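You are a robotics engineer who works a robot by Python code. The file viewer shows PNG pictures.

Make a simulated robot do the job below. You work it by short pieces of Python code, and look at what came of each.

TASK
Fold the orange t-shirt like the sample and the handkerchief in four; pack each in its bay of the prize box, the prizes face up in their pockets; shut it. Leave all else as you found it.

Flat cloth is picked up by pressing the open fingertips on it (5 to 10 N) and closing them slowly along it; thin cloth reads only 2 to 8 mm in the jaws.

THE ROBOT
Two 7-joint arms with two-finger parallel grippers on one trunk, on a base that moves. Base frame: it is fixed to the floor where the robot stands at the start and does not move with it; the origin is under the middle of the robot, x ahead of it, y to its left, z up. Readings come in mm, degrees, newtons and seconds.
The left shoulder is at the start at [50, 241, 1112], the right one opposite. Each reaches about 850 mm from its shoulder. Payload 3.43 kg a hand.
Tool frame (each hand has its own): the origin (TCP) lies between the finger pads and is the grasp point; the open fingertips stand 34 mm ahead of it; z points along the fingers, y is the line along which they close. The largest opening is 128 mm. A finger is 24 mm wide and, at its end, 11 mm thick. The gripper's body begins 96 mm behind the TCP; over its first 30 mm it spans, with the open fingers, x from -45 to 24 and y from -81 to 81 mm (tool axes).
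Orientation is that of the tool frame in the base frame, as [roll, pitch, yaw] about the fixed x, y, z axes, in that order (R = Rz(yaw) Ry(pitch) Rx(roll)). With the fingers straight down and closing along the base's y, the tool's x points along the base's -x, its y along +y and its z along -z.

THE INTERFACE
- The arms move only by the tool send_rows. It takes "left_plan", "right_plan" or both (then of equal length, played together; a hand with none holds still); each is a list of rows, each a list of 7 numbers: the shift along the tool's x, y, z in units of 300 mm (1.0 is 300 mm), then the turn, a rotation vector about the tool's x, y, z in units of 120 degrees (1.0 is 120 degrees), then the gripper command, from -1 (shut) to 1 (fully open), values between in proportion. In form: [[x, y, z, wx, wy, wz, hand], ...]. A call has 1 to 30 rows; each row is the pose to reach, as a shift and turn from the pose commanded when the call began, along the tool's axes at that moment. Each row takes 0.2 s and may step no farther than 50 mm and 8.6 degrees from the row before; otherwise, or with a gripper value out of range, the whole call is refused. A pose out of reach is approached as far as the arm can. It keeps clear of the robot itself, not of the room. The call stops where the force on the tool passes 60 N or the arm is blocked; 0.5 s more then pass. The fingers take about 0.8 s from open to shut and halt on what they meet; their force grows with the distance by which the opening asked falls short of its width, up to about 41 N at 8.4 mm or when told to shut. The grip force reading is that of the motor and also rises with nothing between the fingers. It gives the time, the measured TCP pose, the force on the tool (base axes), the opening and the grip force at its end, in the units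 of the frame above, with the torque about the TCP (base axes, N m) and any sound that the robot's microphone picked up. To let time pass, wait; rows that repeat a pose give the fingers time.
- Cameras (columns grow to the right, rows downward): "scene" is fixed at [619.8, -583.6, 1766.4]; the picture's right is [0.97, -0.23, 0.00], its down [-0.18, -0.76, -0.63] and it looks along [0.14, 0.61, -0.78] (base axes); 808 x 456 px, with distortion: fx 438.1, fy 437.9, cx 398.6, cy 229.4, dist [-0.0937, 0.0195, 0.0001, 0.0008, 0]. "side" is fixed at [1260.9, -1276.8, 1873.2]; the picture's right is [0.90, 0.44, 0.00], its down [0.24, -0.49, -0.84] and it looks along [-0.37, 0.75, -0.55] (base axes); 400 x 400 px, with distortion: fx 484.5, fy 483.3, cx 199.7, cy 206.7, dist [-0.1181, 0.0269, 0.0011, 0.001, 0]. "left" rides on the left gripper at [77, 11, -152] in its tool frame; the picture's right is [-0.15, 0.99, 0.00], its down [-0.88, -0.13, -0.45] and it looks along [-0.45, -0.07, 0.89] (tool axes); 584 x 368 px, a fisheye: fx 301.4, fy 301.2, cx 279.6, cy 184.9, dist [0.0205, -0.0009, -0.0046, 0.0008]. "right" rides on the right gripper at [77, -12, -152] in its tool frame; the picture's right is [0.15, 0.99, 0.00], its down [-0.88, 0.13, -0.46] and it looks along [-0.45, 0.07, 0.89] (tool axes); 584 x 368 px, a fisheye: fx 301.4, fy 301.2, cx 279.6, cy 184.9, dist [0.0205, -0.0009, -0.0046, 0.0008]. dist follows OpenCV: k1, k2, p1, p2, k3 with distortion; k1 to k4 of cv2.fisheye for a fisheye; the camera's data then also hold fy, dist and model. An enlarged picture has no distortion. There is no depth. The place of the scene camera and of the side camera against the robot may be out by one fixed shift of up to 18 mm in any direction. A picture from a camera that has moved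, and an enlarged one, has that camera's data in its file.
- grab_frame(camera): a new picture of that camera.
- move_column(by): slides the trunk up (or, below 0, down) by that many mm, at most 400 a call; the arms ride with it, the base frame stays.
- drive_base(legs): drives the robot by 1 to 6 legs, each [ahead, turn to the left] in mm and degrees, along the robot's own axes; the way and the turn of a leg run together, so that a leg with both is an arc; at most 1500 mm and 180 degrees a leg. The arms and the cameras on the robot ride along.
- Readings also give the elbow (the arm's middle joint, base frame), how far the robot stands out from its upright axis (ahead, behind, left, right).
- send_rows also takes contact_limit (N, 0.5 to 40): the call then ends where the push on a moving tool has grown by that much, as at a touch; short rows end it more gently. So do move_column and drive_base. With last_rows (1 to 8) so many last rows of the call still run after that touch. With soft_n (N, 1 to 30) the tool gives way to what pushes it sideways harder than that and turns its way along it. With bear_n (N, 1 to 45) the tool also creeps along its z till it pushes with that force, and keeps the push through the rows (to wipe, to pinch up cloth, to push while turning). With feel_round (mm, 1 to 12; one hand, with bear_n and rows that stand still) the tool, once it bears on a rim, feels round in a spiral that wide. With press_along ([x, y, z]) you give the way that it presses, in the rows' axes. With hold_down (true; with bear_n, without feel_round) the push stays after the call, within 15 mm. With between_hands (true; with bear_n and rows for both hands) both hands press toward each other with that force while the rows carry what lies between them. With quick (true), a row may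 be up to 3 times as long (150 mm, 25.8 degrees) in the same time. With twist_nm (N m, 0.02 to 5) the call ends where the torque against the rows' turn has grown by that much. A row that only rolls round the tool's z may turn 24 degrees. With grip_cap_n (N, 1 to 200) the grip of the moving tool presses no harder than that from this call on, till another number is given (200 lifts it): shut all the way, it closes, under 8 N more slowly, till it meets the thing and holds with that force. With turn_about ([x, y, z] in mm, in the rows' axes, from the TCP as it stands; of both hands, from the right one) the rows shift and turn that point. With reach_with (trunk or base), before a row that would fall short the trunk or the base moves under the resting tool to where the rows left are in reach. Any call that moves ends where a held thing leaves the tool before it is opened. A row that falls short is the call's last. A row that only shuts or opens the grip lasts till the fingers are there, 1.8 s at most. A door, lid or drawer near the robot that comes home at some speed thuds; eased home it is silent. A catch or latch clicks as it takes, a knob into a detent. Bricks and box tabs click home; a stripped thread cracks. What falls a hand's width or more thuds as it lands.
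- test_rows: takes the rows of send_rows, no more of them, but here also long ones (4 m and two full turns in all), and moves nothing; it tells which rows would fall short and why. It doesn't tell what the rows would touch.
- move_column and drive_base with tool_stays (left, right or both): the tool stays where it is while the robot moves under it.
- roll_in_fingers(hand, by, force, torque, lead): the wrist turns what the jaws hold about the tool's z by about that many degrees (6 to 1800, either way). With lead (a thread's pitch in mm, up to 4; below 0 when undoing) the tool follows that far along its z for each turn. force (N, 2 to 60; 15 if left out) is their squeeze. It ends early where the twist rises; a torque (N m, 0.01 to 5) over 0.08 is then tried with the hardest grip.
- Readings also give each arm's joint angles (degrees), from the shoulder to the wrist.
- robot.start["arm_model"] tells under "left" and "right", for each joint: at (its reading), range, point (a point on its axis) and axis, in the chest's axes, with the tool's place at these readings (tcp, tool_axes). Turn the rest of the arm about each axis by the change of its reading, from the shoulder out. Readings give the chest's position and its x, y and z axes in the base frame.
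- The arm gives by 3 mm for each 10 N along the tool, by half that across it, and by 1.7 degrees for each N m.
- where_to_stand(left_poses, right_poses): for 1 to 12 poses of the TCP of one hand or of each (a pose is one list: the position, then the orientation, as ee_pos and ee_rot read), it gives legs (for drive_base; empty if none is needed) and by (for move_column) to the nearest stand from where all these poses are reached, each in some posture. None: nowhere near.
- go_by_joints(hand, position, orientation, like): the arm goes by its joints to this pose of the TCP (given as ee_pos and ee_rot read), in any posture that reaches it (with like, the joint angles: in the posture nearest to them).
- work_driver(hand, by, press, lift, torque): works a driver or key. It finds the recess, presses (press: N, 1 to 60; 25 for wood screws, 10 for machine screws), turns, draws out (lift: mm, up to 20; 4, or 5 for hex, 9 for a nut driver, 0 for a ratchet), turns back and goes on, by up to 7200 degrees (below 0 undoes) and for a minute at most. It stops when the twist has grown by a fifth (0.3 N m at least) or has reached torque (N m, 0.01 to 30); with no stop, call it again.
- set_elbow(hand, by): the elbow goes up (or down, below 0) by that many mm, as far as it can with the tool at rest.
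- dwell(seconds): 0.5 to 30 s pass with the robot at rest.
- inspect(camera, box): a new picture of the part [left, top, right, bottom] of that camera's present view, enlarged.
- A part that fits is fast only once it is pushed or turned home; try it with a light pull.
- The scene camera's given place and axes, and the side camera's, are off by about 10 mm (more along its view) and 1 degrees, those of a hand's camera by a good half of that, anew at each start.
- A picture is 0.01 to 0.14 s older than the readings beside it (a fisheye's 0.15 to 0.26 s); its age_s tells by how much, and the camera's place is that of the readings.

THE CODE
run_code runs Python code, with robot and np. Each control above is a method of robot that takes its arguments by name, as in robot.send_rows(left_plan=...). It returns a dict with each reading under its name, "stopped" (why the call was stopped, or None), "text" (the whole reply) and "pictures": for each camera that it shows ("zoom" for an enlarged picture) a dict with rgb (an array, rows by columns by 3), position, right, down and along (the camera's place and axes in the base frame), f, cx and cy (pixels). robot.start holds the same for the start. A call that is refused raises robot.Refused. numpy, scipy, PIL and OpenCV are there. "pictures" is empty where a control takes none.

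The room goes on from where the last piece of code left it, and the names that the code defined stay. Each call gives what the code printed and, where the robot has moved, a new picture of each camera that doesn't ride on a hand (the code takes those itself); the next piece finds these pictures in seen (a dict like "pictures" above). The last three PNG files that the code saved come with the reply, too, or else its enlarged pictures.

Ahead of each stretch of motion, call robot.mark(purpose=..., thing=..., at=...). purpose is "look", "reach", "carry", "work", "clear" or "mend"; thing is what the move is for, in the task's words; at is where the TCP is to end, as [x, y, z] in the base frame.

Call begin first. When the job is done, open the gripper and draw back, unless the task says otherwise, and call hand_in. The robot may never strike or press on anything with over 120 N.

Request:
begin()

```text
The code runs in /workdir/runs/start0.
time_s: 0.0
left_ee_pos: [426.2, 112.0, 961.9]
left_ee_rot: [180.0, 0.1, 180.0]
left_contact_force: [0.0, 0.0, 0.0]
left_torque: [0.0, 0.0, 0.0]
left_opening: 128.1
left_grip_force: 0.0
left_joint angles: [95.1, 31.8, -80.4, 104.1, -82.8, 100.8, -106.7]
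left_elbow: [322.0, 388.0, 1139.0]
right_ee_pos: [383.8, -216.1, 977.1]
right_ee_rot: [-180.0, 0.0, 179.9]
right_contact_force: [0.0, 0.0, 0.0]
right_torque: [0.0, 0.0, 0.0]
right_opening: 128.1
right_grip_force: 0.0
right_joint angles: [106.2, 53.4, -89.3, 117.7, -74.9, 97.6, -114.5]
right_elbow: [243.0, -478.0, 1168.0]
trunk travel left (down, up): [-283.0, 118.0]
robot x, y, heading: [-1.1, 0.7, -0.2]
stands out: [470.0, 280.0, 450.0, 540.0]
chest position: [-0.0, 0.0, 1112.0]
chest axes: [[1.0, 0.0, 0.0], [0.0, 1.0, 0.0], [0.0, 0.0, 1.0]]
at 0 s; pictures: scene, side
```

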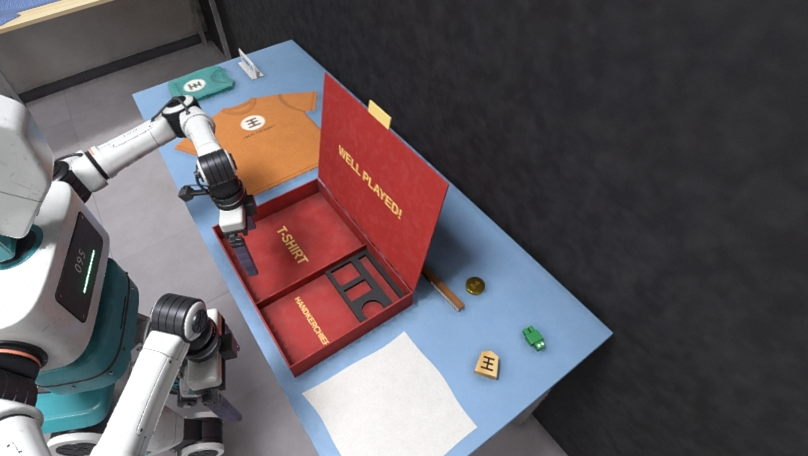

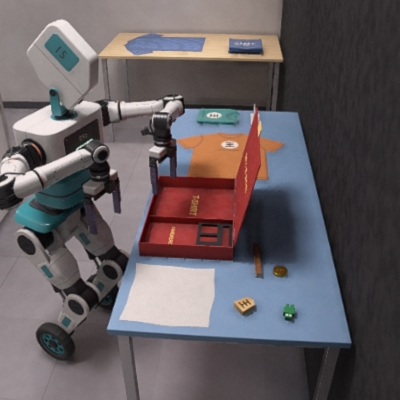

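```python
print(robot.start.keys())
print(robot.start['text'])
print(robot.start['arm_model'])
for k,v in robot.start['pictures'].items():
    print(k,{a:b for a,b in v.items() if a!='rgb'})
a=robot.inspect(camera='scene',box=[140,30,360,220])
b=robot.inspect(camera='scene',box=[200,160,460,390])
c=robot.inspect(camera='scene',box=[400,240,580,400])
print(c['text'])
print({a:b for a,b in c['pictures']['zoom'].items() if a!='rgb'}, c['pictures']['zoom']['rgb'].shape)
```

```text
dict_keys(['stopped', 'text', 'time_s', 'left_ee_pos', 'left_ee_rot', 'left_contact_force', 'left_torque', 'left_opening', 'left_grip_force', 'left_joint angles', 'left_elbow', 'right_ee_pos', 'right_ee_rot', 'right_contact_force', 'right_torque', 'right_opening', 'right_grip_force', 'right_joint angles', 'right_elbow', 'trunk travel left (down, up)', 'robot x, y, heading', 'stands out', 'chest position', 'chest axes', 'pictures', 'arm_model'])
time_s: 0.0
left_ee_pos: [426.2, 112.0, 961.9]
left_ee_rot: [180.0, 0.1, 180.0]
left_contact_force: [0.0, 0.0, 0.0]
left_torque: [0.0, 0.0, 0.0]
left_opening: 128.1
left_grip_force: 0.0
left_joint angles: [95.1, 31.8, -80.4, 104.1, -82.8, 100.8, -106.7]
left_elbow: [322.0, 388.0, 1139.0]
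right_ee_pos: [383.8, -216.1, 977.1]
right_ee_rot: [-180.0, 0.0, 179.9]
right_contact_force: [0.0, 0.0, 0.0]
right_torque: [0.0, 0.0, 0.0]
right_opening: 128.1
right_grip_force: 0.0
right_joint angles: [106.2, 53.4, -89.3, 117.7, -74.9, 97.6, -114.5]
right_elbow: [243.0, -478.0, 1168.0]
trunk travel left (down, up): [-283.0, 118.0]
robot x, y, heading: [-1.1, 0.7, -0.2]
stands out: [470.0, 280.0, 450.0, 540.0]
chest position: [-0.0, 0.0, 1112.0]
chest axes: [[1.0, 0.0, 0.0], [0.0, 1.0, 0.0], [0.0, 0.0, 1.0]]
{'left': {'at': [95.06, 31.84, -80.44, 104.09, -82.81, 100.79, -106.7], 'range': [[-66.0, 170.0], [-23.0, 147.0], [-147.0, 147.0], [2.0, 144.0], [-164.0, 164.0], [-115.0, 115.0], [-172.0, 172.0]], 'point': [[50.0, 176.8, 0.0], [50.0, 241.2, 0.0], [128.7, 290.2, 7.0], [322.4, 387.9, 27.4], [368.4, 303.7, 47.8], [426.0, 111.8, 85.9], [426.0, 111.8, 30.9]], 'axis': [[0.0, -1.0, 0.0], [-0.0882, 0.0, 0.9961], [-0.8462, -0.5275, -0.0749], [0.1742, -0.1411, -0.9746], [-0.2824, 0.941, -0.1867], [0.9577, 0.2877, 0.0011], [-0.0009, -0.0008, 1.0]], 'slides': [False, False, False, False, False, False, False], 'tcp': [426.2, 112.0, -150.1], 'tool_axes': [[-1.0, -0.0004, -0.0009], [-0.0004, 1.0, 0.0008], [0.0009, 0.0008, -1.0]]}, 'right': {'at': [106.24, 53.36, -89.29, 117.71, -74.9, 97.56, -114.52], 'range': [[-66.0, 170.0], [-23.0, 147.0], [-147.0, 147.0], [2.0, 144.0], [-164.0, 164.0], [-115.0, 115.0], [-172.0, 172.0]], 'point': [[50.0, -176.7, 0.0], [50.0, -241.1, 0.0], [103.3, -315.8, 15.5], [243.0, -478.0, 56.5], [299.8, -400.1, 74.3], [384.0, -216.2, 101.1], [383.9, -216.2, 46.1]], 'axis': [[0.0, -1.0, 0.0], [0.2797, 0.0, -0.9601], [0.573, -0.8024, 0.1669], [-0.2892, -0.0074, 0.9572], [0.4124, 0.9014, 0.1315], [-0.9094, 0.416, 0.0006], [-0.0005, 0.0002, -1.0]], 'slides': [False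, False, False, False, False, False, False], 'tcp': [383.8, -216.1, -134.9], 'tool_axes': [[-1.0, 0.0011, 0.0005], [0.0011, 1.0, 0.0002], [-0.0005, 0.0002, -1.0]]}}
scene {'position': array([ 619.8, -583.6, 1766.4]), 'right': array([ 0.9736, -0.2283,  0.    ]), 'down': array([-0.1776, -0.7572, -0.6285]), 'along': array([ 0.1435,  0.6119, -0.7778]), 'f': 438.1, 'cx': 398.6, 'cy': 229.4, 'fy': 437.9, 'dist': array([-0.0937,  0.0195,  0.0001,  0.0008,  0.    ]), 'model': 'radial', 'age_s': 0.064}
right {'position': array([ 306.2, -227.3, 1128.9]), 'right': array([-1.459e-01,  9.893e-01,  1.000e-04]), 'down': array([0.8807, 0.1299, 0.4555]), 'along': array([ 0.4506,  0.0665, -0.8903]), 'f': 301.4, 'cx': 279.6, 'cy': 184.9, 'fy': 301.2, 'dist': array([ 0.0205, -0.0009, -0.0046,  0.0008]), 'model': 'fisheye', 'age_s': 0.197}
left {'position': array([ 348.2,  122.3, 1112.9]), 'right': array([1.455e-01, 9.894e-01, 8.000e-04]), 'down': array([ 0.8802, -0.1299,  0.4566]), 'along': array([ 0.4518, -0.0657, -0.8897]), 'f': 301.4, 'cx': 279.6, 'cy': 184.9, 'fy': 301.2, 'dist': array([ 0.0205, -0.0009, -0.0046,  0.0008]), 'model': 'fisheye', 'age_s': 0.168}
side {'position': array([ 1260.9, -1276.8,  1873.2]), 'right': array([0.897, 0.442, 0.   ]), 'down': array([ 0.2416, -0.4903, -0.8374]), 'along': array([-0.3701,  0.7511, -0.5466]), 'f': 484.5, 'cx': 199.7, 'cy': 206.7, 'fy': 483.3, 'dist': array([-0.1181,  0.0269,  0.0011,  0.001 ,  0.    ]), 'model': 'radial', 'age_s': 0.093}
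2.76 times; it has an f, cx and cy of its own
{'position': array([ 619.8, -583.6, 1766.4]), 'right': array([ 0.9736, -0.2283,  0.    ]), 'down': array([-0.1776, -0.7572, -0.6285]), 'along': array([ 0.1435,  0.6119, -0.7778]), 'f': 1207.5, 'cx': 144.7, 'cy': -29.2, 'age_s': 0.064} (455, 808, 3)
at 0 s; pictures: 002_zoom.png, 003_zoom.png, 004_zoom.png
```

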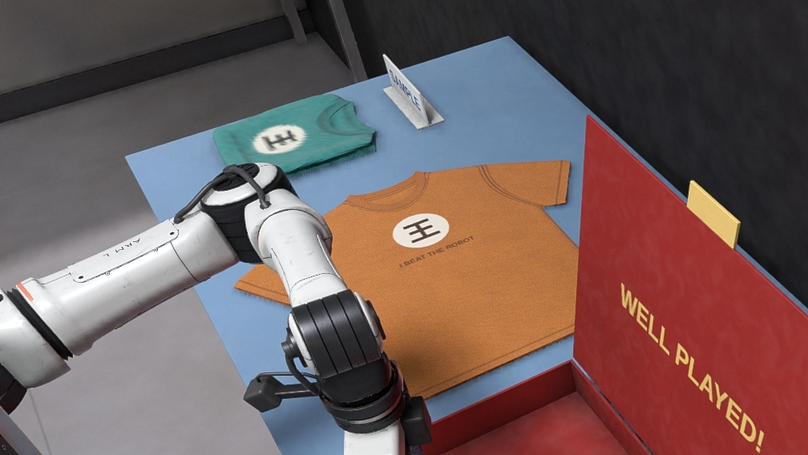

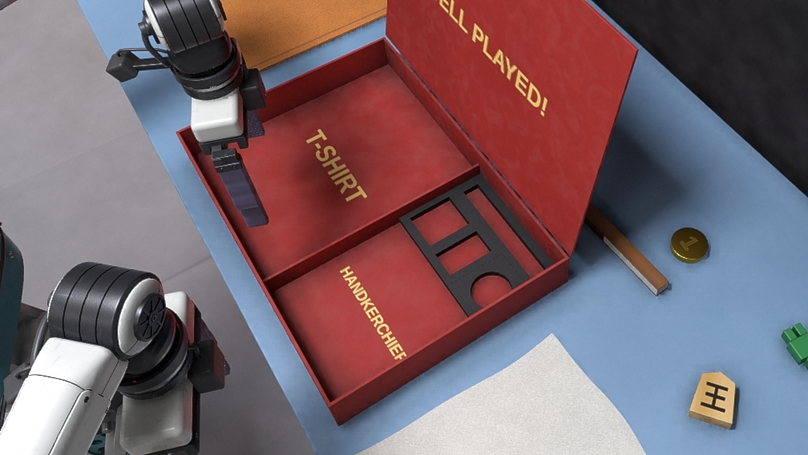

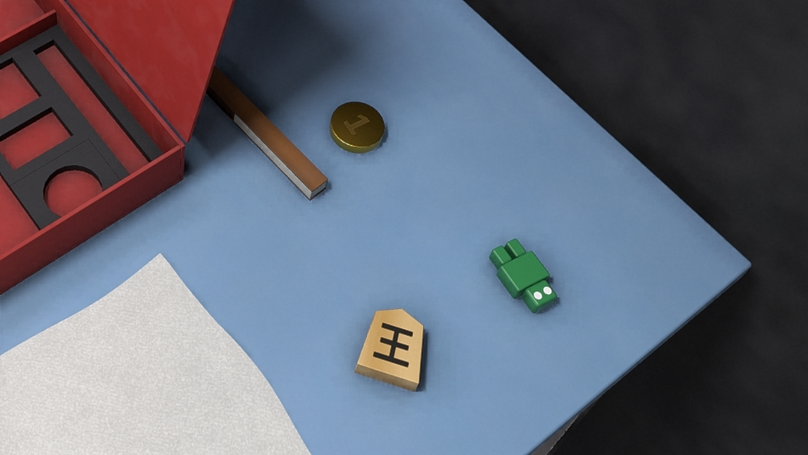

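```python
a=robot.inspect(camera='side',box=[165,85,305,195])
b=robot.inspect(camera='side',box=[120,170,320,340])
c=robot.inspect(camera='scene',box=[160,45,275,115])
```

```text
at 0 s; pictures: 005_zoom.png, 006_zoom.png, 007_zoom.png
```

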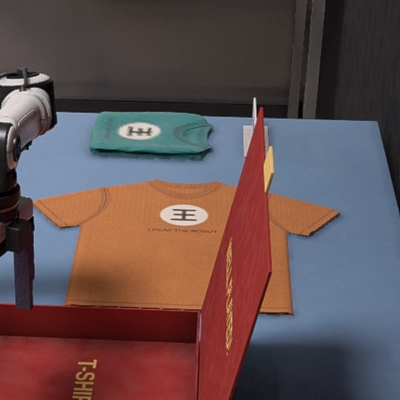

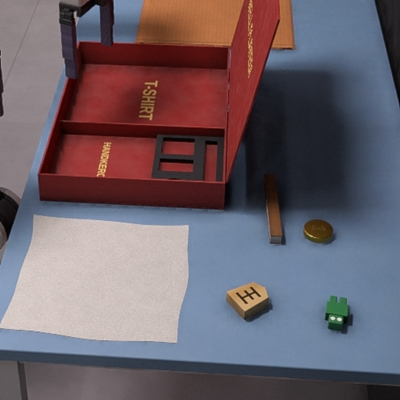

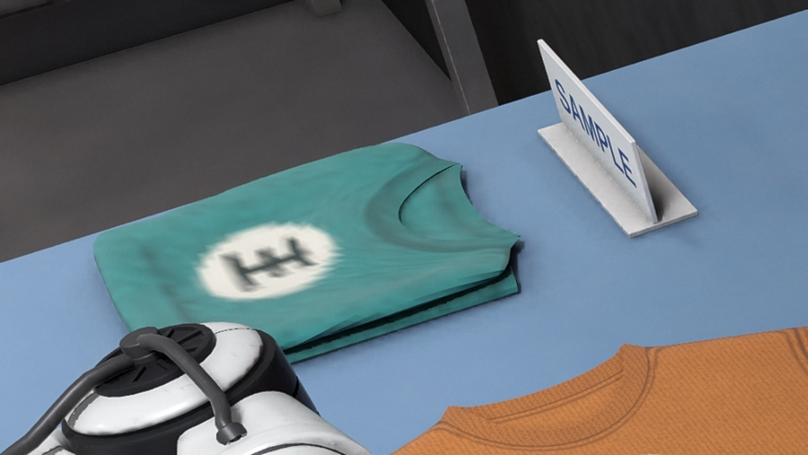

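```python
from PIL import Image
import cv2
def save(p,name,s=1):
    im=Image.fromarray(p['rgb'])
    if s!=1: im=im.resize((int(im.width*s),int(im.height*s)),Image.LANCZOS)
    im.save(name)
L=robot.grab_frame(camera='left'); R=robot.grab_frame(camera='right')
print(L.keys(), L['text'])
L0=L['pictures']['left']; R0=R['pictures']['right']
save(L0,'l.png',2); save(R0,'r.png',2)
```

```text
dict_keys(['stopped', 'text', 'taken', 'pictures']) taken
at 0 s; pictures: l.png, r.png
```

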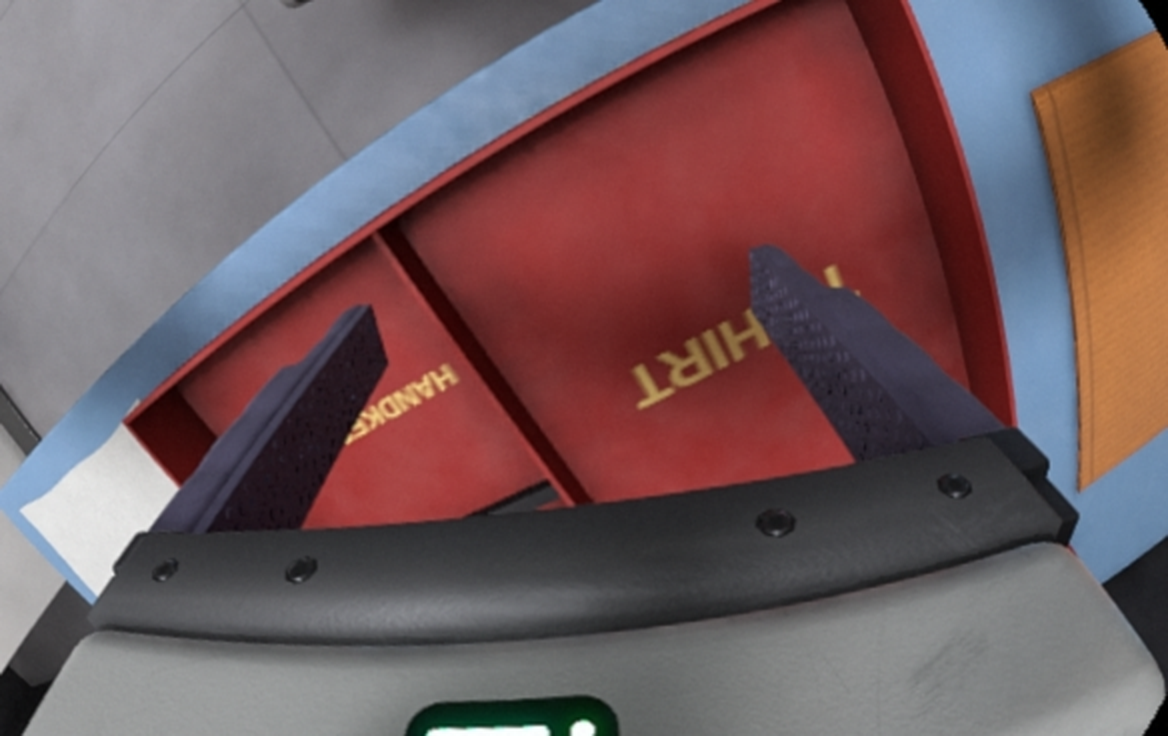

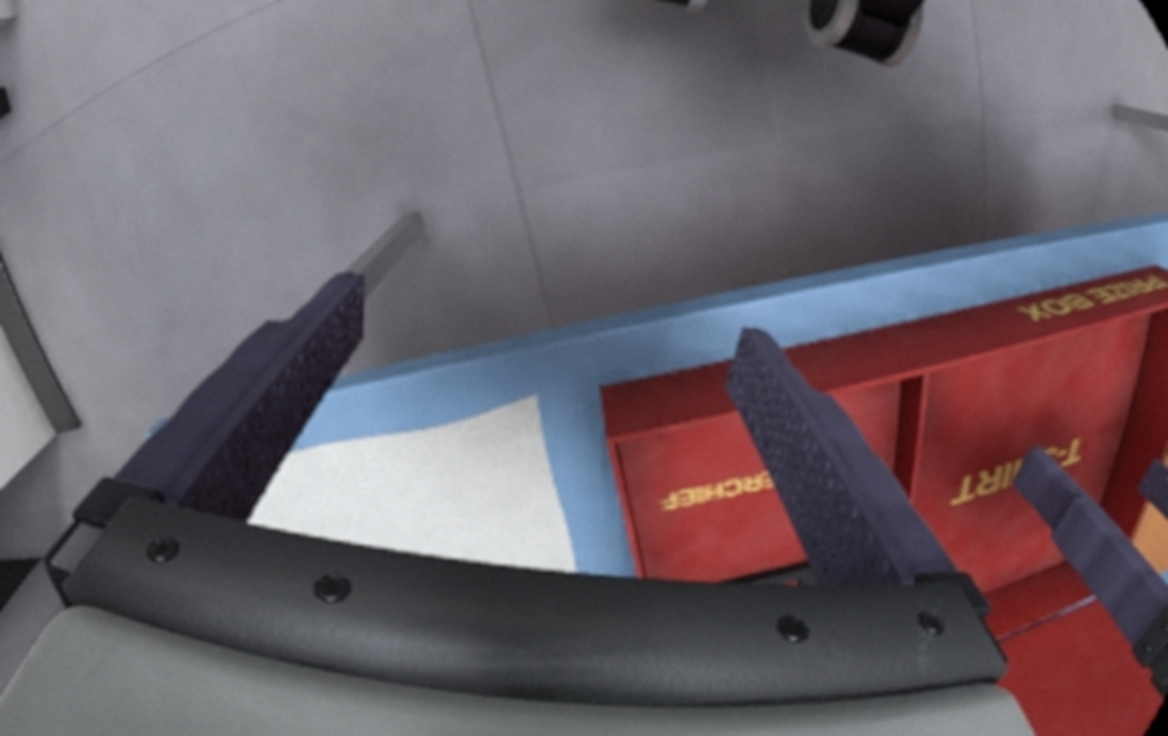

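```python
from scipy.spatial.transform import Rotation as Rot
np.set_printoptions(precision=1,suppress=True,linewidth=160)
def camR(p): return np.array([p['right'],p['down'],p['along']],float)
def Kof(p): return np.array([[p['f'],0,p['cx']],[0,p.get('fy',p['f']),p['cy']],[0,0,1.]])
def ray(p,uv):
    uv=np.array(uv,float).reshape(-1,1,2)
    if p.get('model')=='fisheye':
        n=cv2.fisheye.undistortPoints(uv,Kof(p),np.array(p['dist'],float).reshape(4,1))
    elif 'dist' in p:
        n=cv2.undistortPointsIter(uv,Kof(p),np.array(p['dist'],float),None,None,(3,50,1e-9))
    else:
        n=cv2.undistortPoints(uv,Kof(p),None)
    n=n.reshape(-1,2)
    d=np.c_[n,np.ones(len(n))]@camR(p)
    return d/np.linalg.norm(d,axis=1,keepdims=True)
def onz(p,uv,z):
    d=ray(p,uv); o=np.array(p['position'],float)
    r=o+d*((z-o[2])/d[:,2:3])
    return r[0] if np.ndim(uv)==1 else r
def proj(p,X):
    X=np.array(X,float); sh=X.shape[:-1]
    c=(X.reshape(-1,3)-np.array(p['position'],float))@camR(p).T
    fx,fy,cx,cy=p['f'],p.get('fy',p['f']),p['cx'],p['cy']
    if p.get('model')=='fisheye':
        r=np.hypot(c[:,0],c[:,1])+1e-9; th=np.arctan2(r,c[:,2]); k=p['dist']
        td=th*(1+k[0]*th**2+k[1]*th**4+k[2]*th**6+k[3]*th**8)
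        x=c[:,0]/r*td;y=c[:,1]/r*td
        x[th>1.45]=99
    else:
        x=c[:,0]/c[:,2];y=c[:,1]/c[:,2]
        if 'dist' in p:
            k1,k2,p1,p2,k3=p['dist'];r2=x*x+y*y;f=1+k1*r2+k2*r2**2+k3*r2**3
            x,y=x*f+2*p1*x*y+p2*(r2+2*x*x),y*f+p1*(r2+2*y*y)+2*p2*x*y
        x[c[:,2]<0]=99
    return np.c_[fx*x+cx,fy*y+cy].reshape(sh+(2,))
def tri(*obs):
    A=np.zeros((3,3));b=np.zeros(3);L=[]
    for p,uv in obs:
        d=ray(p,uv)[0];o=np.array(p['position'],float);M=np.eye(3)-np.outer(d,d);A+=M;b+=M@o;L.append((M,o))
    X=np.linalg.solve(A,b)
    return X,[round(float(np.linalg.norm(M@(X-o))),1) for M,o in L]
S0=robot.start['pictures']['scene'];D0=robot.start['pictures']['side']
Sz=robot.inspect(camera='scene',box=[200,160,460,390])['pictures']['zoom']
Dz=robot.inspect(camera='side',box=[120,170,320,340])['pictures']['zoom']
print('table far right',tri((S0,(612,333)),(D0,(350,343))))
print('table far left',tri((S0,(292,40)),(D0,(297,112))))
print('box near right bottom',tri((Sz,(339,424)),(Dz,(40,201)),(R0,(601/2,387/2))))
print('box near right top',tri((Sz,(332,402)),(Dz,(38,174)),(R0,(608/2,437/2)),(L0,(124/2,422/2))))
print('box far right top',tri((Sz,(569,258)),(Dz,(225,182))))
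print('box far left top',tri((Sz,(385,39)),(Dz,(228,47))))
print('hk corner',tri((Sz,(553,334)),(Dz,(189,225))))
print('hk corner nl',tri((S0,(302,393)),(Dz,(34,215)),(R0,(537/2,395/2))))
```

```text
table far right (array([1235.7, -253.4,  795. ]), [3.2, 3.2])
table far left (array([ 579.9, 1420.5,  773.7]), [3.8, 3.8])
box near right bottom (array([ 478.6, -178.8,  796.3]), [8.9, 4.3, 5.4])
box near right top (array([ 479.1, -175.1,  850.9]), [7.0, 2.7, 4.4, 3.2])
box far right top (array([781.6, -58.2, 853.8]), [6.2, 6.2])
box far left top (array([600.4, 391.3, 845.4]), [4.8, 4.8])
hk corner (array([ 745.2, -126.5,  795.9]), [6.4, 6.4])
hk corner nl (array([ 490.3, -218.2,  796.5]), [9.9, 4.8, 5.5])
at 0 s; pictures: 010_zoom.png, 011_zoom.png
```

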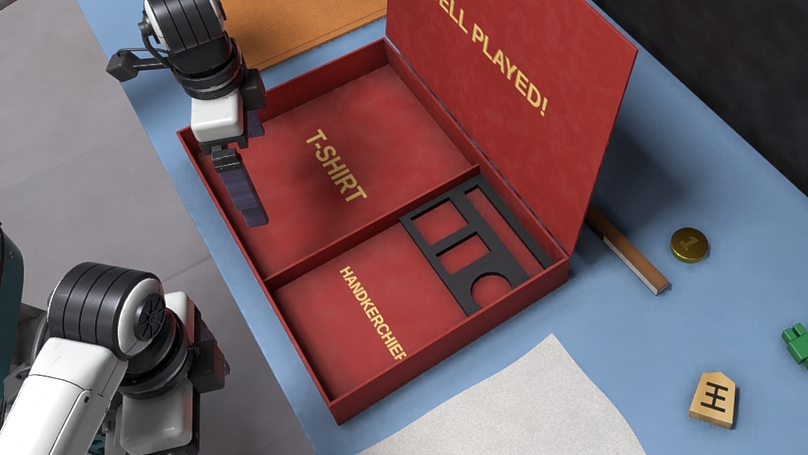

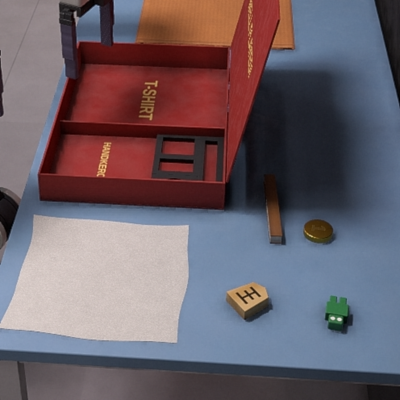

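```python
TH=np.radians(21.5)
U=np.array([np.cos(TH),np.sin(TH),0]);V=np.array([-np.sin(TH),np.cos(TH),0]);Z=np.array([0,0,1.])
def W(u,v,z): return U*u+V*v+Z*z
def T(X):
    X=np.array(X,float); return np.stack([X@U,X@V,X@Z],-1)
from PIL import ImageDraw
def top(ps,ur,vr,z,s=2,name=None,grid=50):
    # picture up = +u , picture left = +v
    if isinstance(ps,dict): ps=[ps]
    us=np.arange(ur[1],ur[0],-1/s);vs=np.arange(vr[1],vr[0],-1/s)
    VV,UU=np.meshgrid(vs,us)
    X=UU[...,None]*U+VV[...,None]*V+Z*z
    out=np.zeros(X.shape,np.uint8)
    for p in ps:
        m=proj(p,X).astype(np.float32);h,w=p['rgb'].shape[:2]
        im=cv2.remap(np.ascontiguousarray(p['rgb']),m[...,0],m[...,1],cv2.INTER_CUBIC)
        ok=(m[...,0]>=1)&(m[...,0]<w-2)&(m[...,1]>=1)&(m[...,1]<h-2)
        out[ok]=im[ok]
    if name:
        I=Image.fromarray(out);d=ImageDraw.Draw(I,'RGBA')
        if grid:
            for u in np.arange(np.ceil(ur[0]/grid)*grid,ur[1],grid):
                y=(ur[1]-u)*s;d.line([0,y,I.width,y],fill=(255,255,0,70));d.text((2,y),'%d'%u,fill=(255,255,0,255))
            for v in np.arange(np.ceil(vr[0]/grid)*grid,vr[1],grid):
                x=(vr[1]-v)*s;d.line([x,0,x,I.height],fill=(255,255,0,70));d.text((x+2,2),'%d'%v,fill=(255,255,0,255))
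        I.save(name)
    return out
def zoom(cam,box): return robot.inspect(camera=cam,box=[int(b) for b in box])['pictures']['zoom']
def tiles(cam,x0,y0,x1,y1,w=None,h=None):
    w=w or (200 if cam=='scene' else 90); h=h or (112 if cam=='scene' else 90)
    Wd,Hd=(808,456) if cam=='scene' else (400,400)
    r=[]
    for y in np.arange(y0,y1,h-12):
        for x in np.arange(x0,x1,w-20):
            x_=min(x,Wd-w);y_=min(y,Hd-h)
            r.append(zoom(cam,[x_,y_,x_+w,y_+h]))
    return r
St=[S0]+tiles('scene',120,30,620,456)
Dt=[D0]+tiles('side',105,100,350,345)
top(St,(300,1100),(-750,1150),795,0.9,'a.png');top(Dt,(300,1100),(-750,1150),795,0.9,'b.png')
```

```text
at 0 s; pictures: a.png, b.png
```

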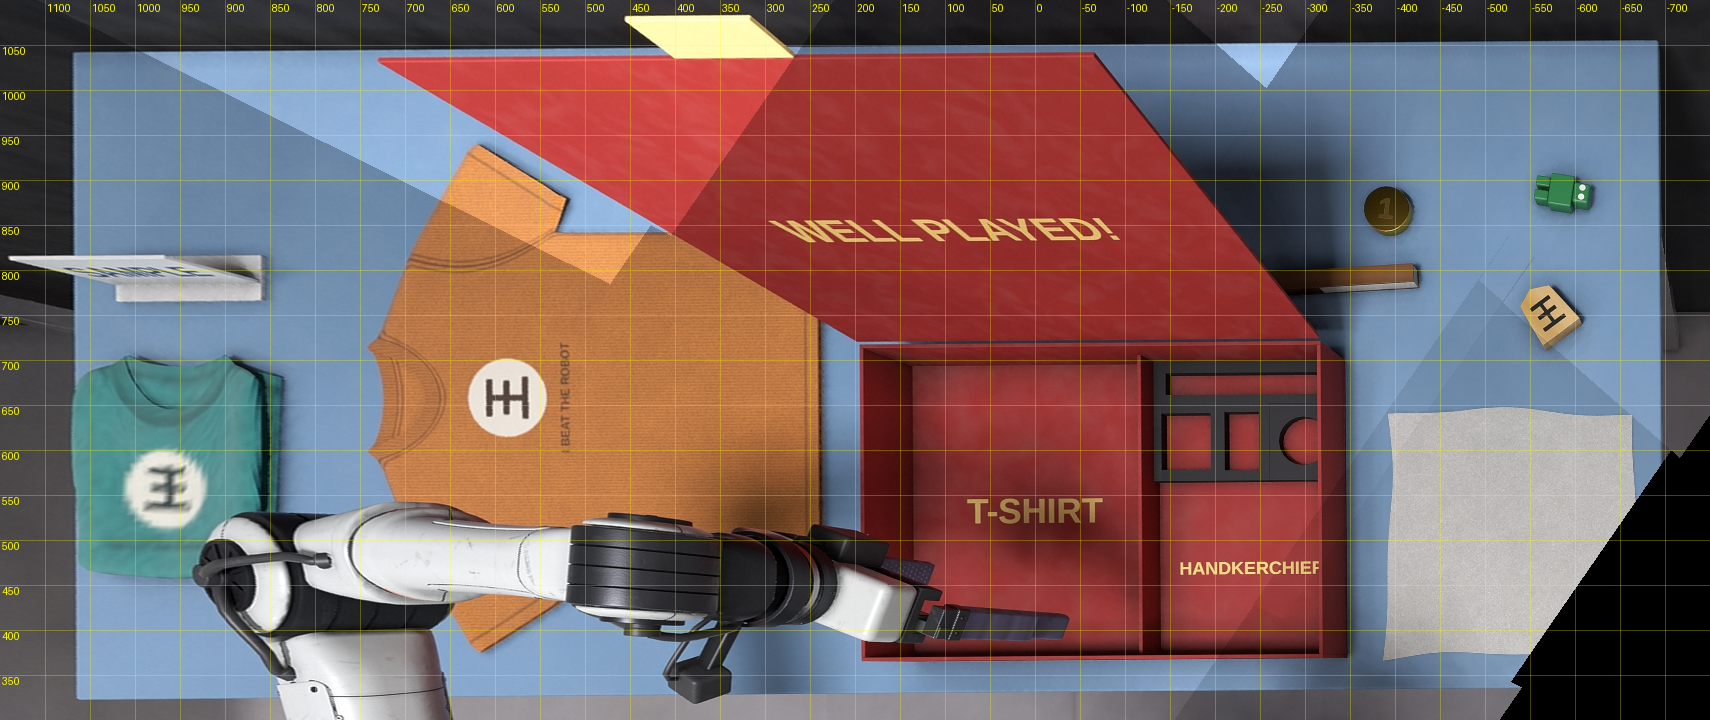

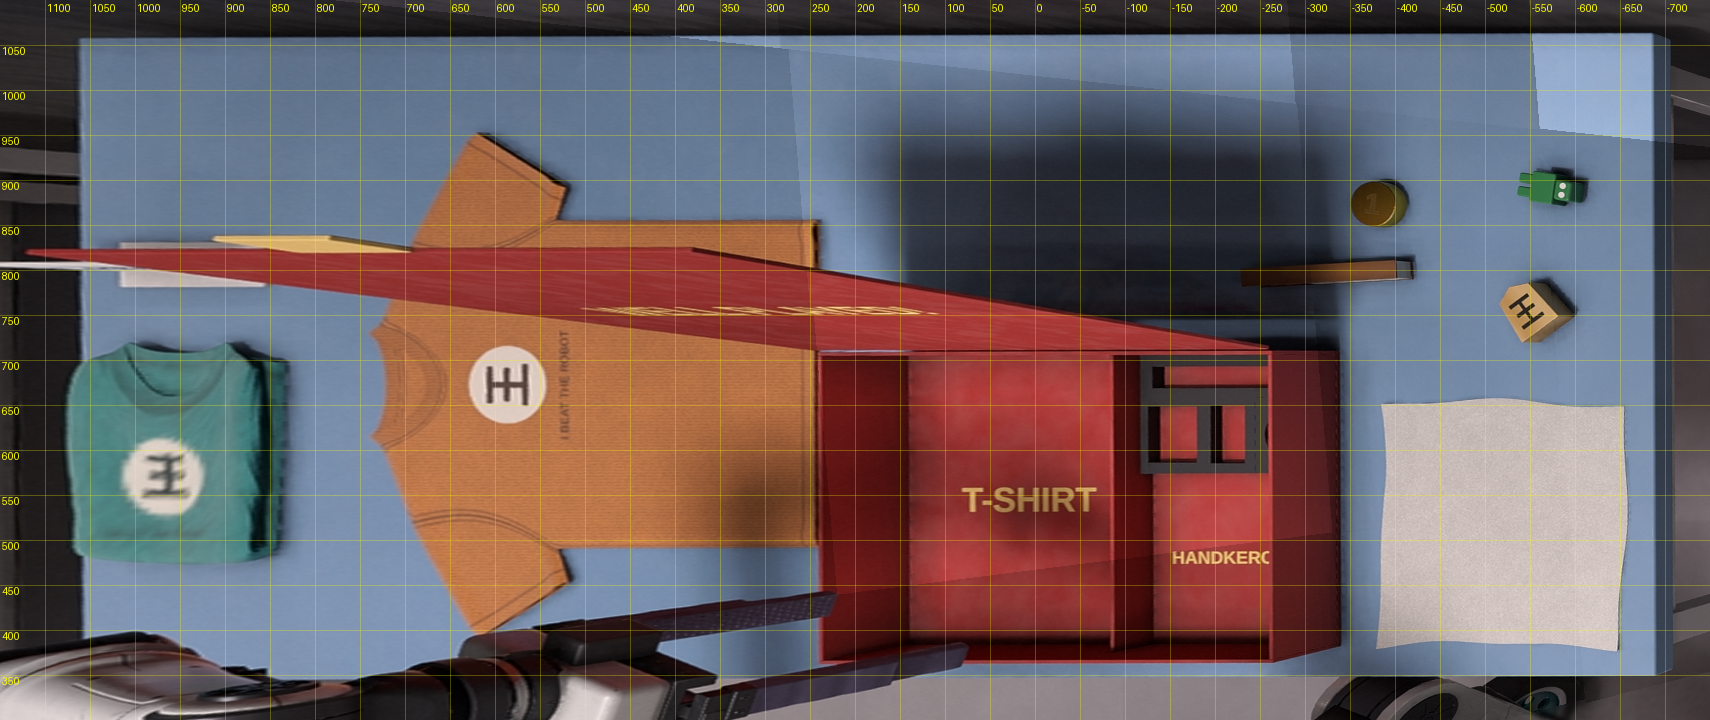

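```python
a=zoom('side',[192,100,244,134]);b=zoom('scene',[163,60,243,106]);c=zoom('scene',[215,85,325,147])
save(a,'a.png',2.5);save(b,'b.png',1.5);save(c,'c.png',1.5)
```

```text
at 0 s; pictures: a.png, b.png, c.png
```

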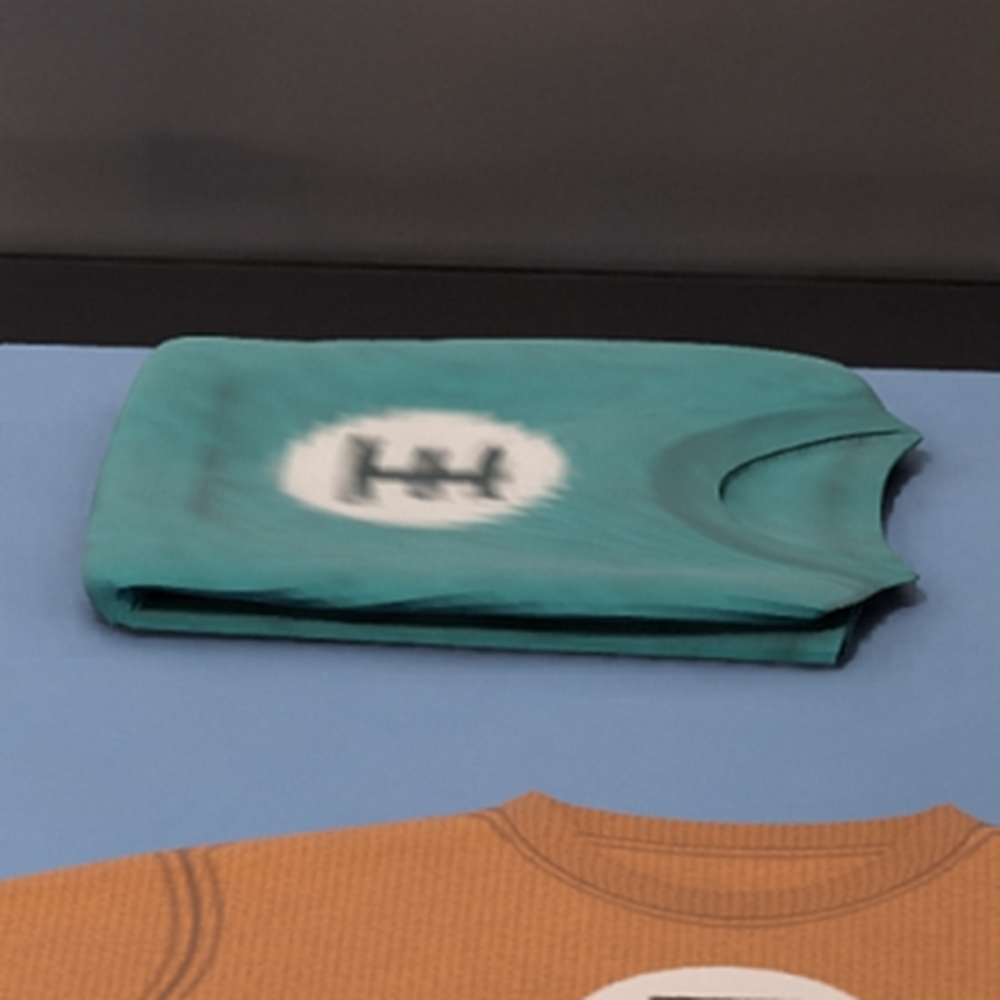

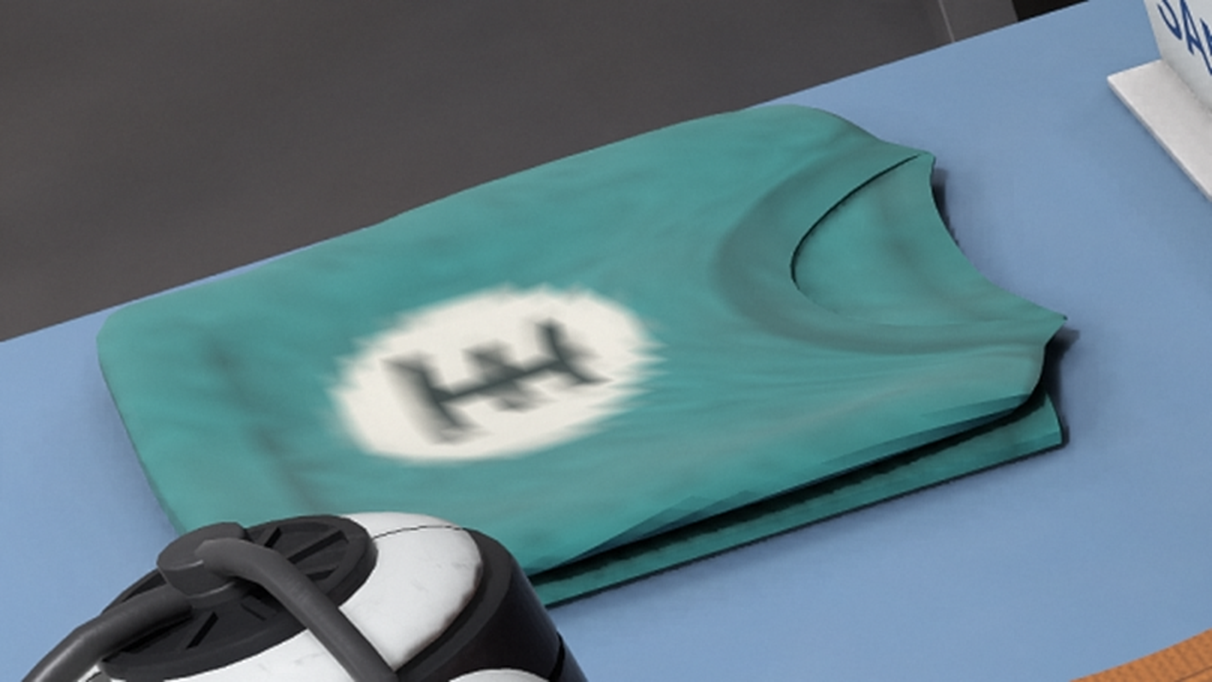

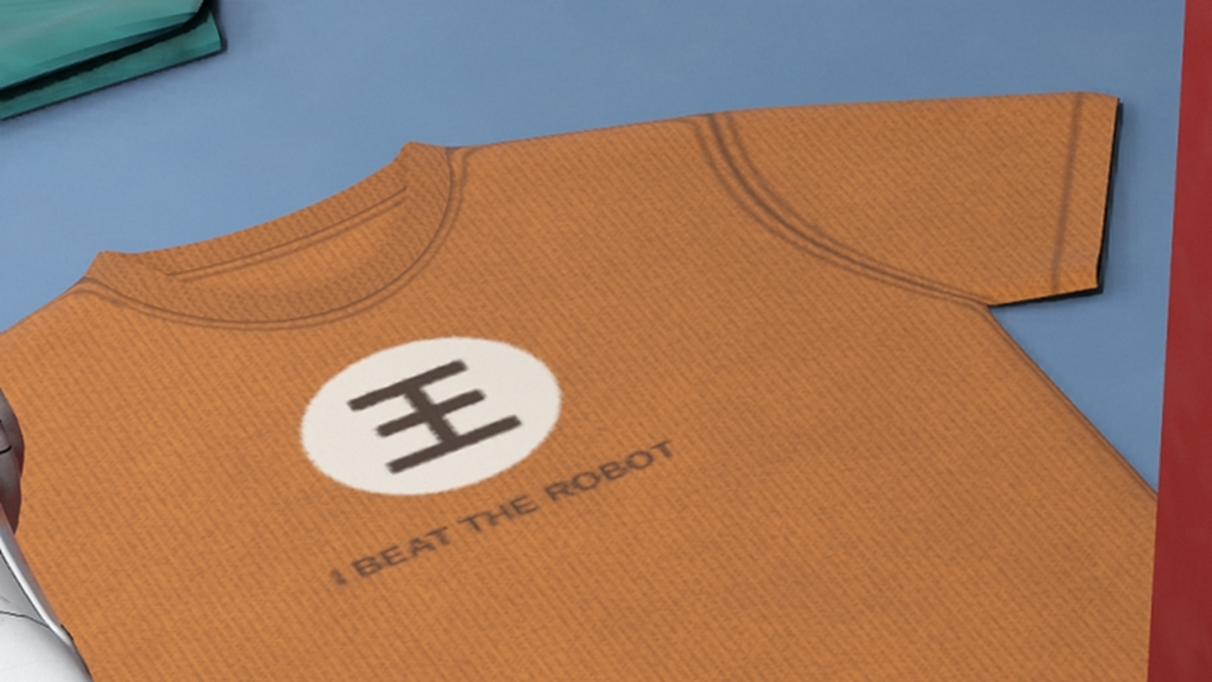

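```python
a=zoom('side',[0,130,200,380]);save(a,'a.png',2.2)
b=zoom('scene',[0,180,330,456]);save(b,'b.png',1.5)
from scipy.optimize import least_squares
AM=robot.start['arm_model']
def fk(h,q,full=False):
    m=AM[h];R=np.eye(3);t=np.zeros(3);pts=[]
    for i in range(7):
        p=np.array(m['point'][i]);ax=np.array(m['axis'][i]);ax=ax/np.linalg.norm(ax)
        pts.append(R@p+t)
        Ri=Rot.from_rotvec(ax*np.radians(q[i]-m['at'][i])).as_matrix()
        t=t+R@(p-Ri@p);R=R@Ri
    P=R@np.array(m['tcp'])+t;RR=R@np.array(m['tool_axes']).T
    return (P,RR,pts) if full else (P,RR)
def ik(h,P,R,q0,w=0.02):
    rg=np.array(AM[h]['range'])
    def f(q):
        p,r=fk(h,q);return np.r_[p-P,Rot.from_matrix(R.T@r).as_rotvec()*300,w*(q-q0)]
    s=least_squares(f,np.clip(q0,rg[:,0]+3.1,rg[:,1]-3.1),bounds=(rg[:,0]+3,rg[:,1]-3))
    return s.x,float(np.linalg.norm(s.fun[:6]))
print(fk('left',AM['left']['at']))
# lid
Sz2=zoom('scene',[300,60,480,310]);Dz2=zoom('side',[215,95,295,265])
print('lid top right',T(tri((S0,(448,182)),(D0,(260,164)))[0]))
print('lid top left',T(tri((S0,(325,72)),(D0,(255,104)))[0]))
```

```text
(array([ 426.2,  112. , -150.1]), array([[-1., -0.,  0.],
       [-0.,  1.,  0.],
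       [-0.,  0., -1.]]))
lid top right [ 779.7 -334.5 1175.8]
lid top left [ 769.1  133.6 1186.5]
at 0 s; pictures: a.png, b.png
```

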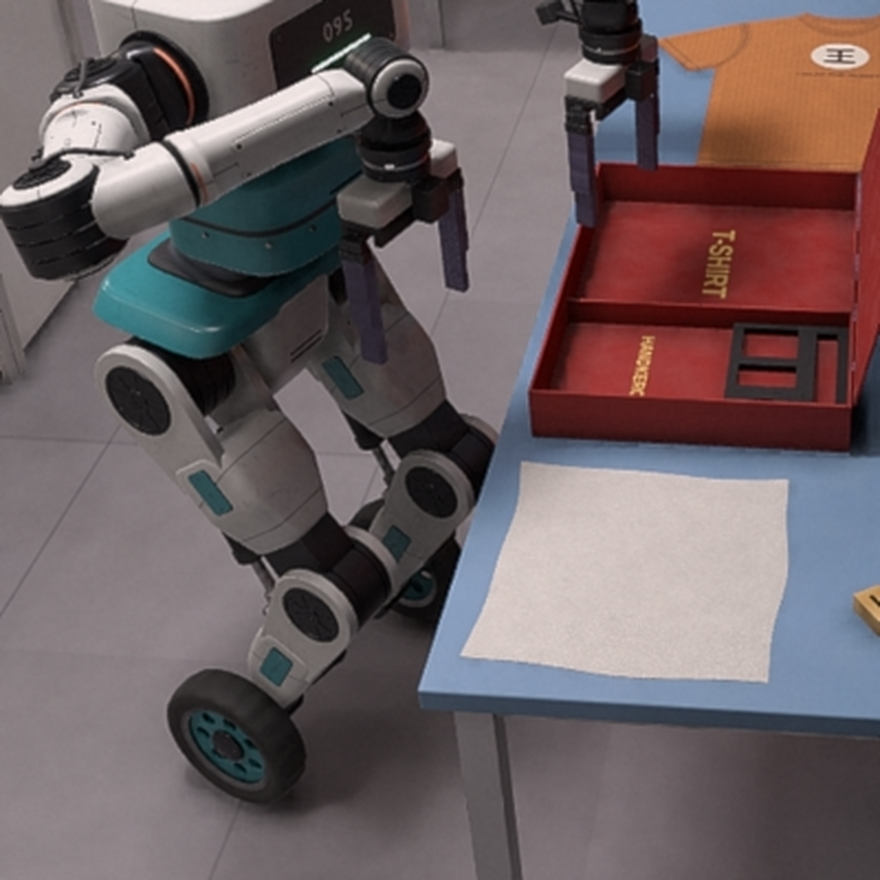

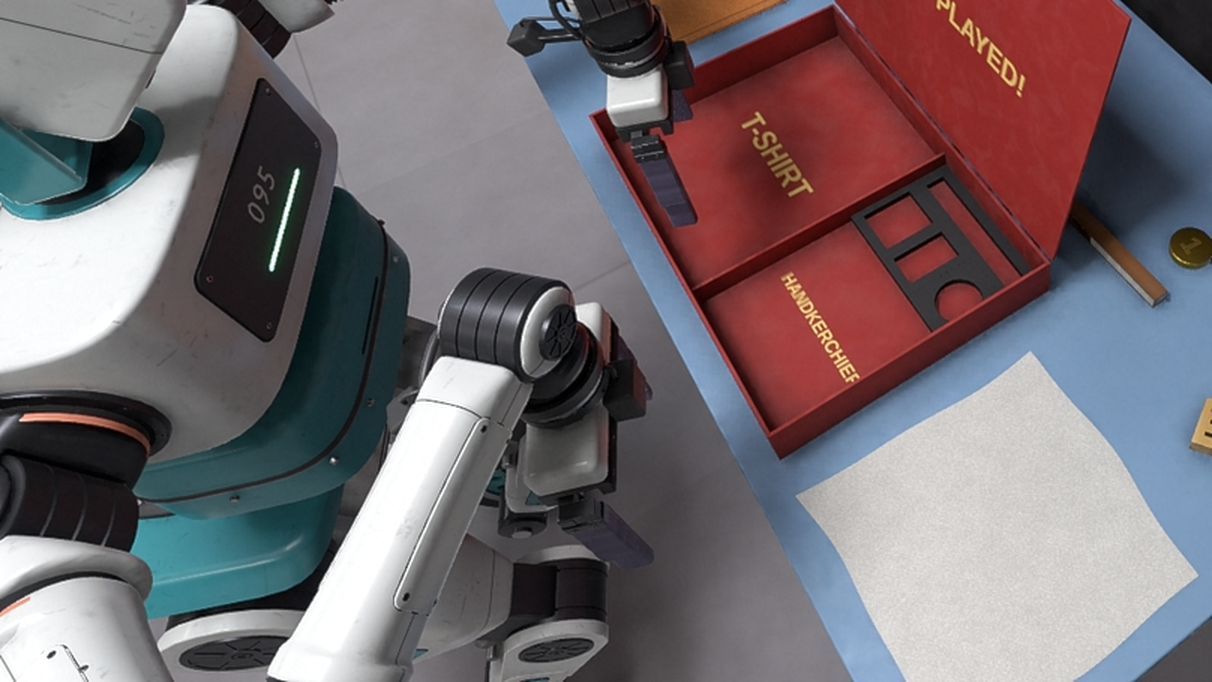

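```python
def RR(r): return Rot.from_euler('xyz',r,degrees=True).as_matrix()
def EU(R): return Rot.from_matrix(R).as_euler('xyz',degrees=True)
ST=dict(robot.start)
def pose(h,st=None):
    st=st or ST
    return np.array(st[h+'_ee_pos'],float),RR(st[h+'_ee_rot'])
def fing(h,st=None):
    st=st or ST
    P,R=pose(h,st);o=st[h+'_opening']/2;segs=[]
    for s in (1,-1):
        c=[np.array([a*12,s*(o+b),34]) for a,b in ((1,0),(1,11),(-1,11),(-1,0))]
        for i in range(4): segs.append((P+R@c[i],P+R@c[(i+1)%4]))
        for i in (0,3): segs.append((P+R@c[i],P+R@(c[i]-[0,0,60])))
    return segs
def draw(p,segs,name,s=2,crop=None,col=(0,255,0)):
    I=Image.fromarray(p['rgb']);I=I.resize((int(I.width*s),int(I.height*s)),Image.BICUBIC);d=ImageDraw.Draw(I)
    for a,b in segs:
        pts=(proj(p,np.linspace(a,b,8))+.5)*s
        d.line([tuple(x) for x in pts],fill=col)
    if crop: I=I.crop([int(c*s) for c in crop])
    if name: I.save(name)
    return I
def side_by(ims,name):
    w=sum(i.width for i in ims);h=max(i.height for i in ims);O=Image.new('RGB',(w,h));x=0
    for i in ims: O.paste(i,(x,0));x+=i.width
    O.save(name)
Lz=zoom('left',[110,90,450,270]);Rz=zoom('right',[100,110,440,290])
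side_by([draw(Lz,fing('left'),None,1.6),draw(Rz,fing('right'),None,1.6)],'a.png')
Sa=zoom('scene',[205,215,285,285]);Sb=zoom('scene',[180,360,260,430])
side_by([draw(Sa,fing('left'),None,1.1),draw(Sb,fing('right'),None,1.1)],'b.png')
Da=zoom('side',[80,145,190,245])
draw(Da,fing('left')+fing('right'),'c.png',3)
```

```text
at 0 s; pictures: a.png, b.png, c.png
```

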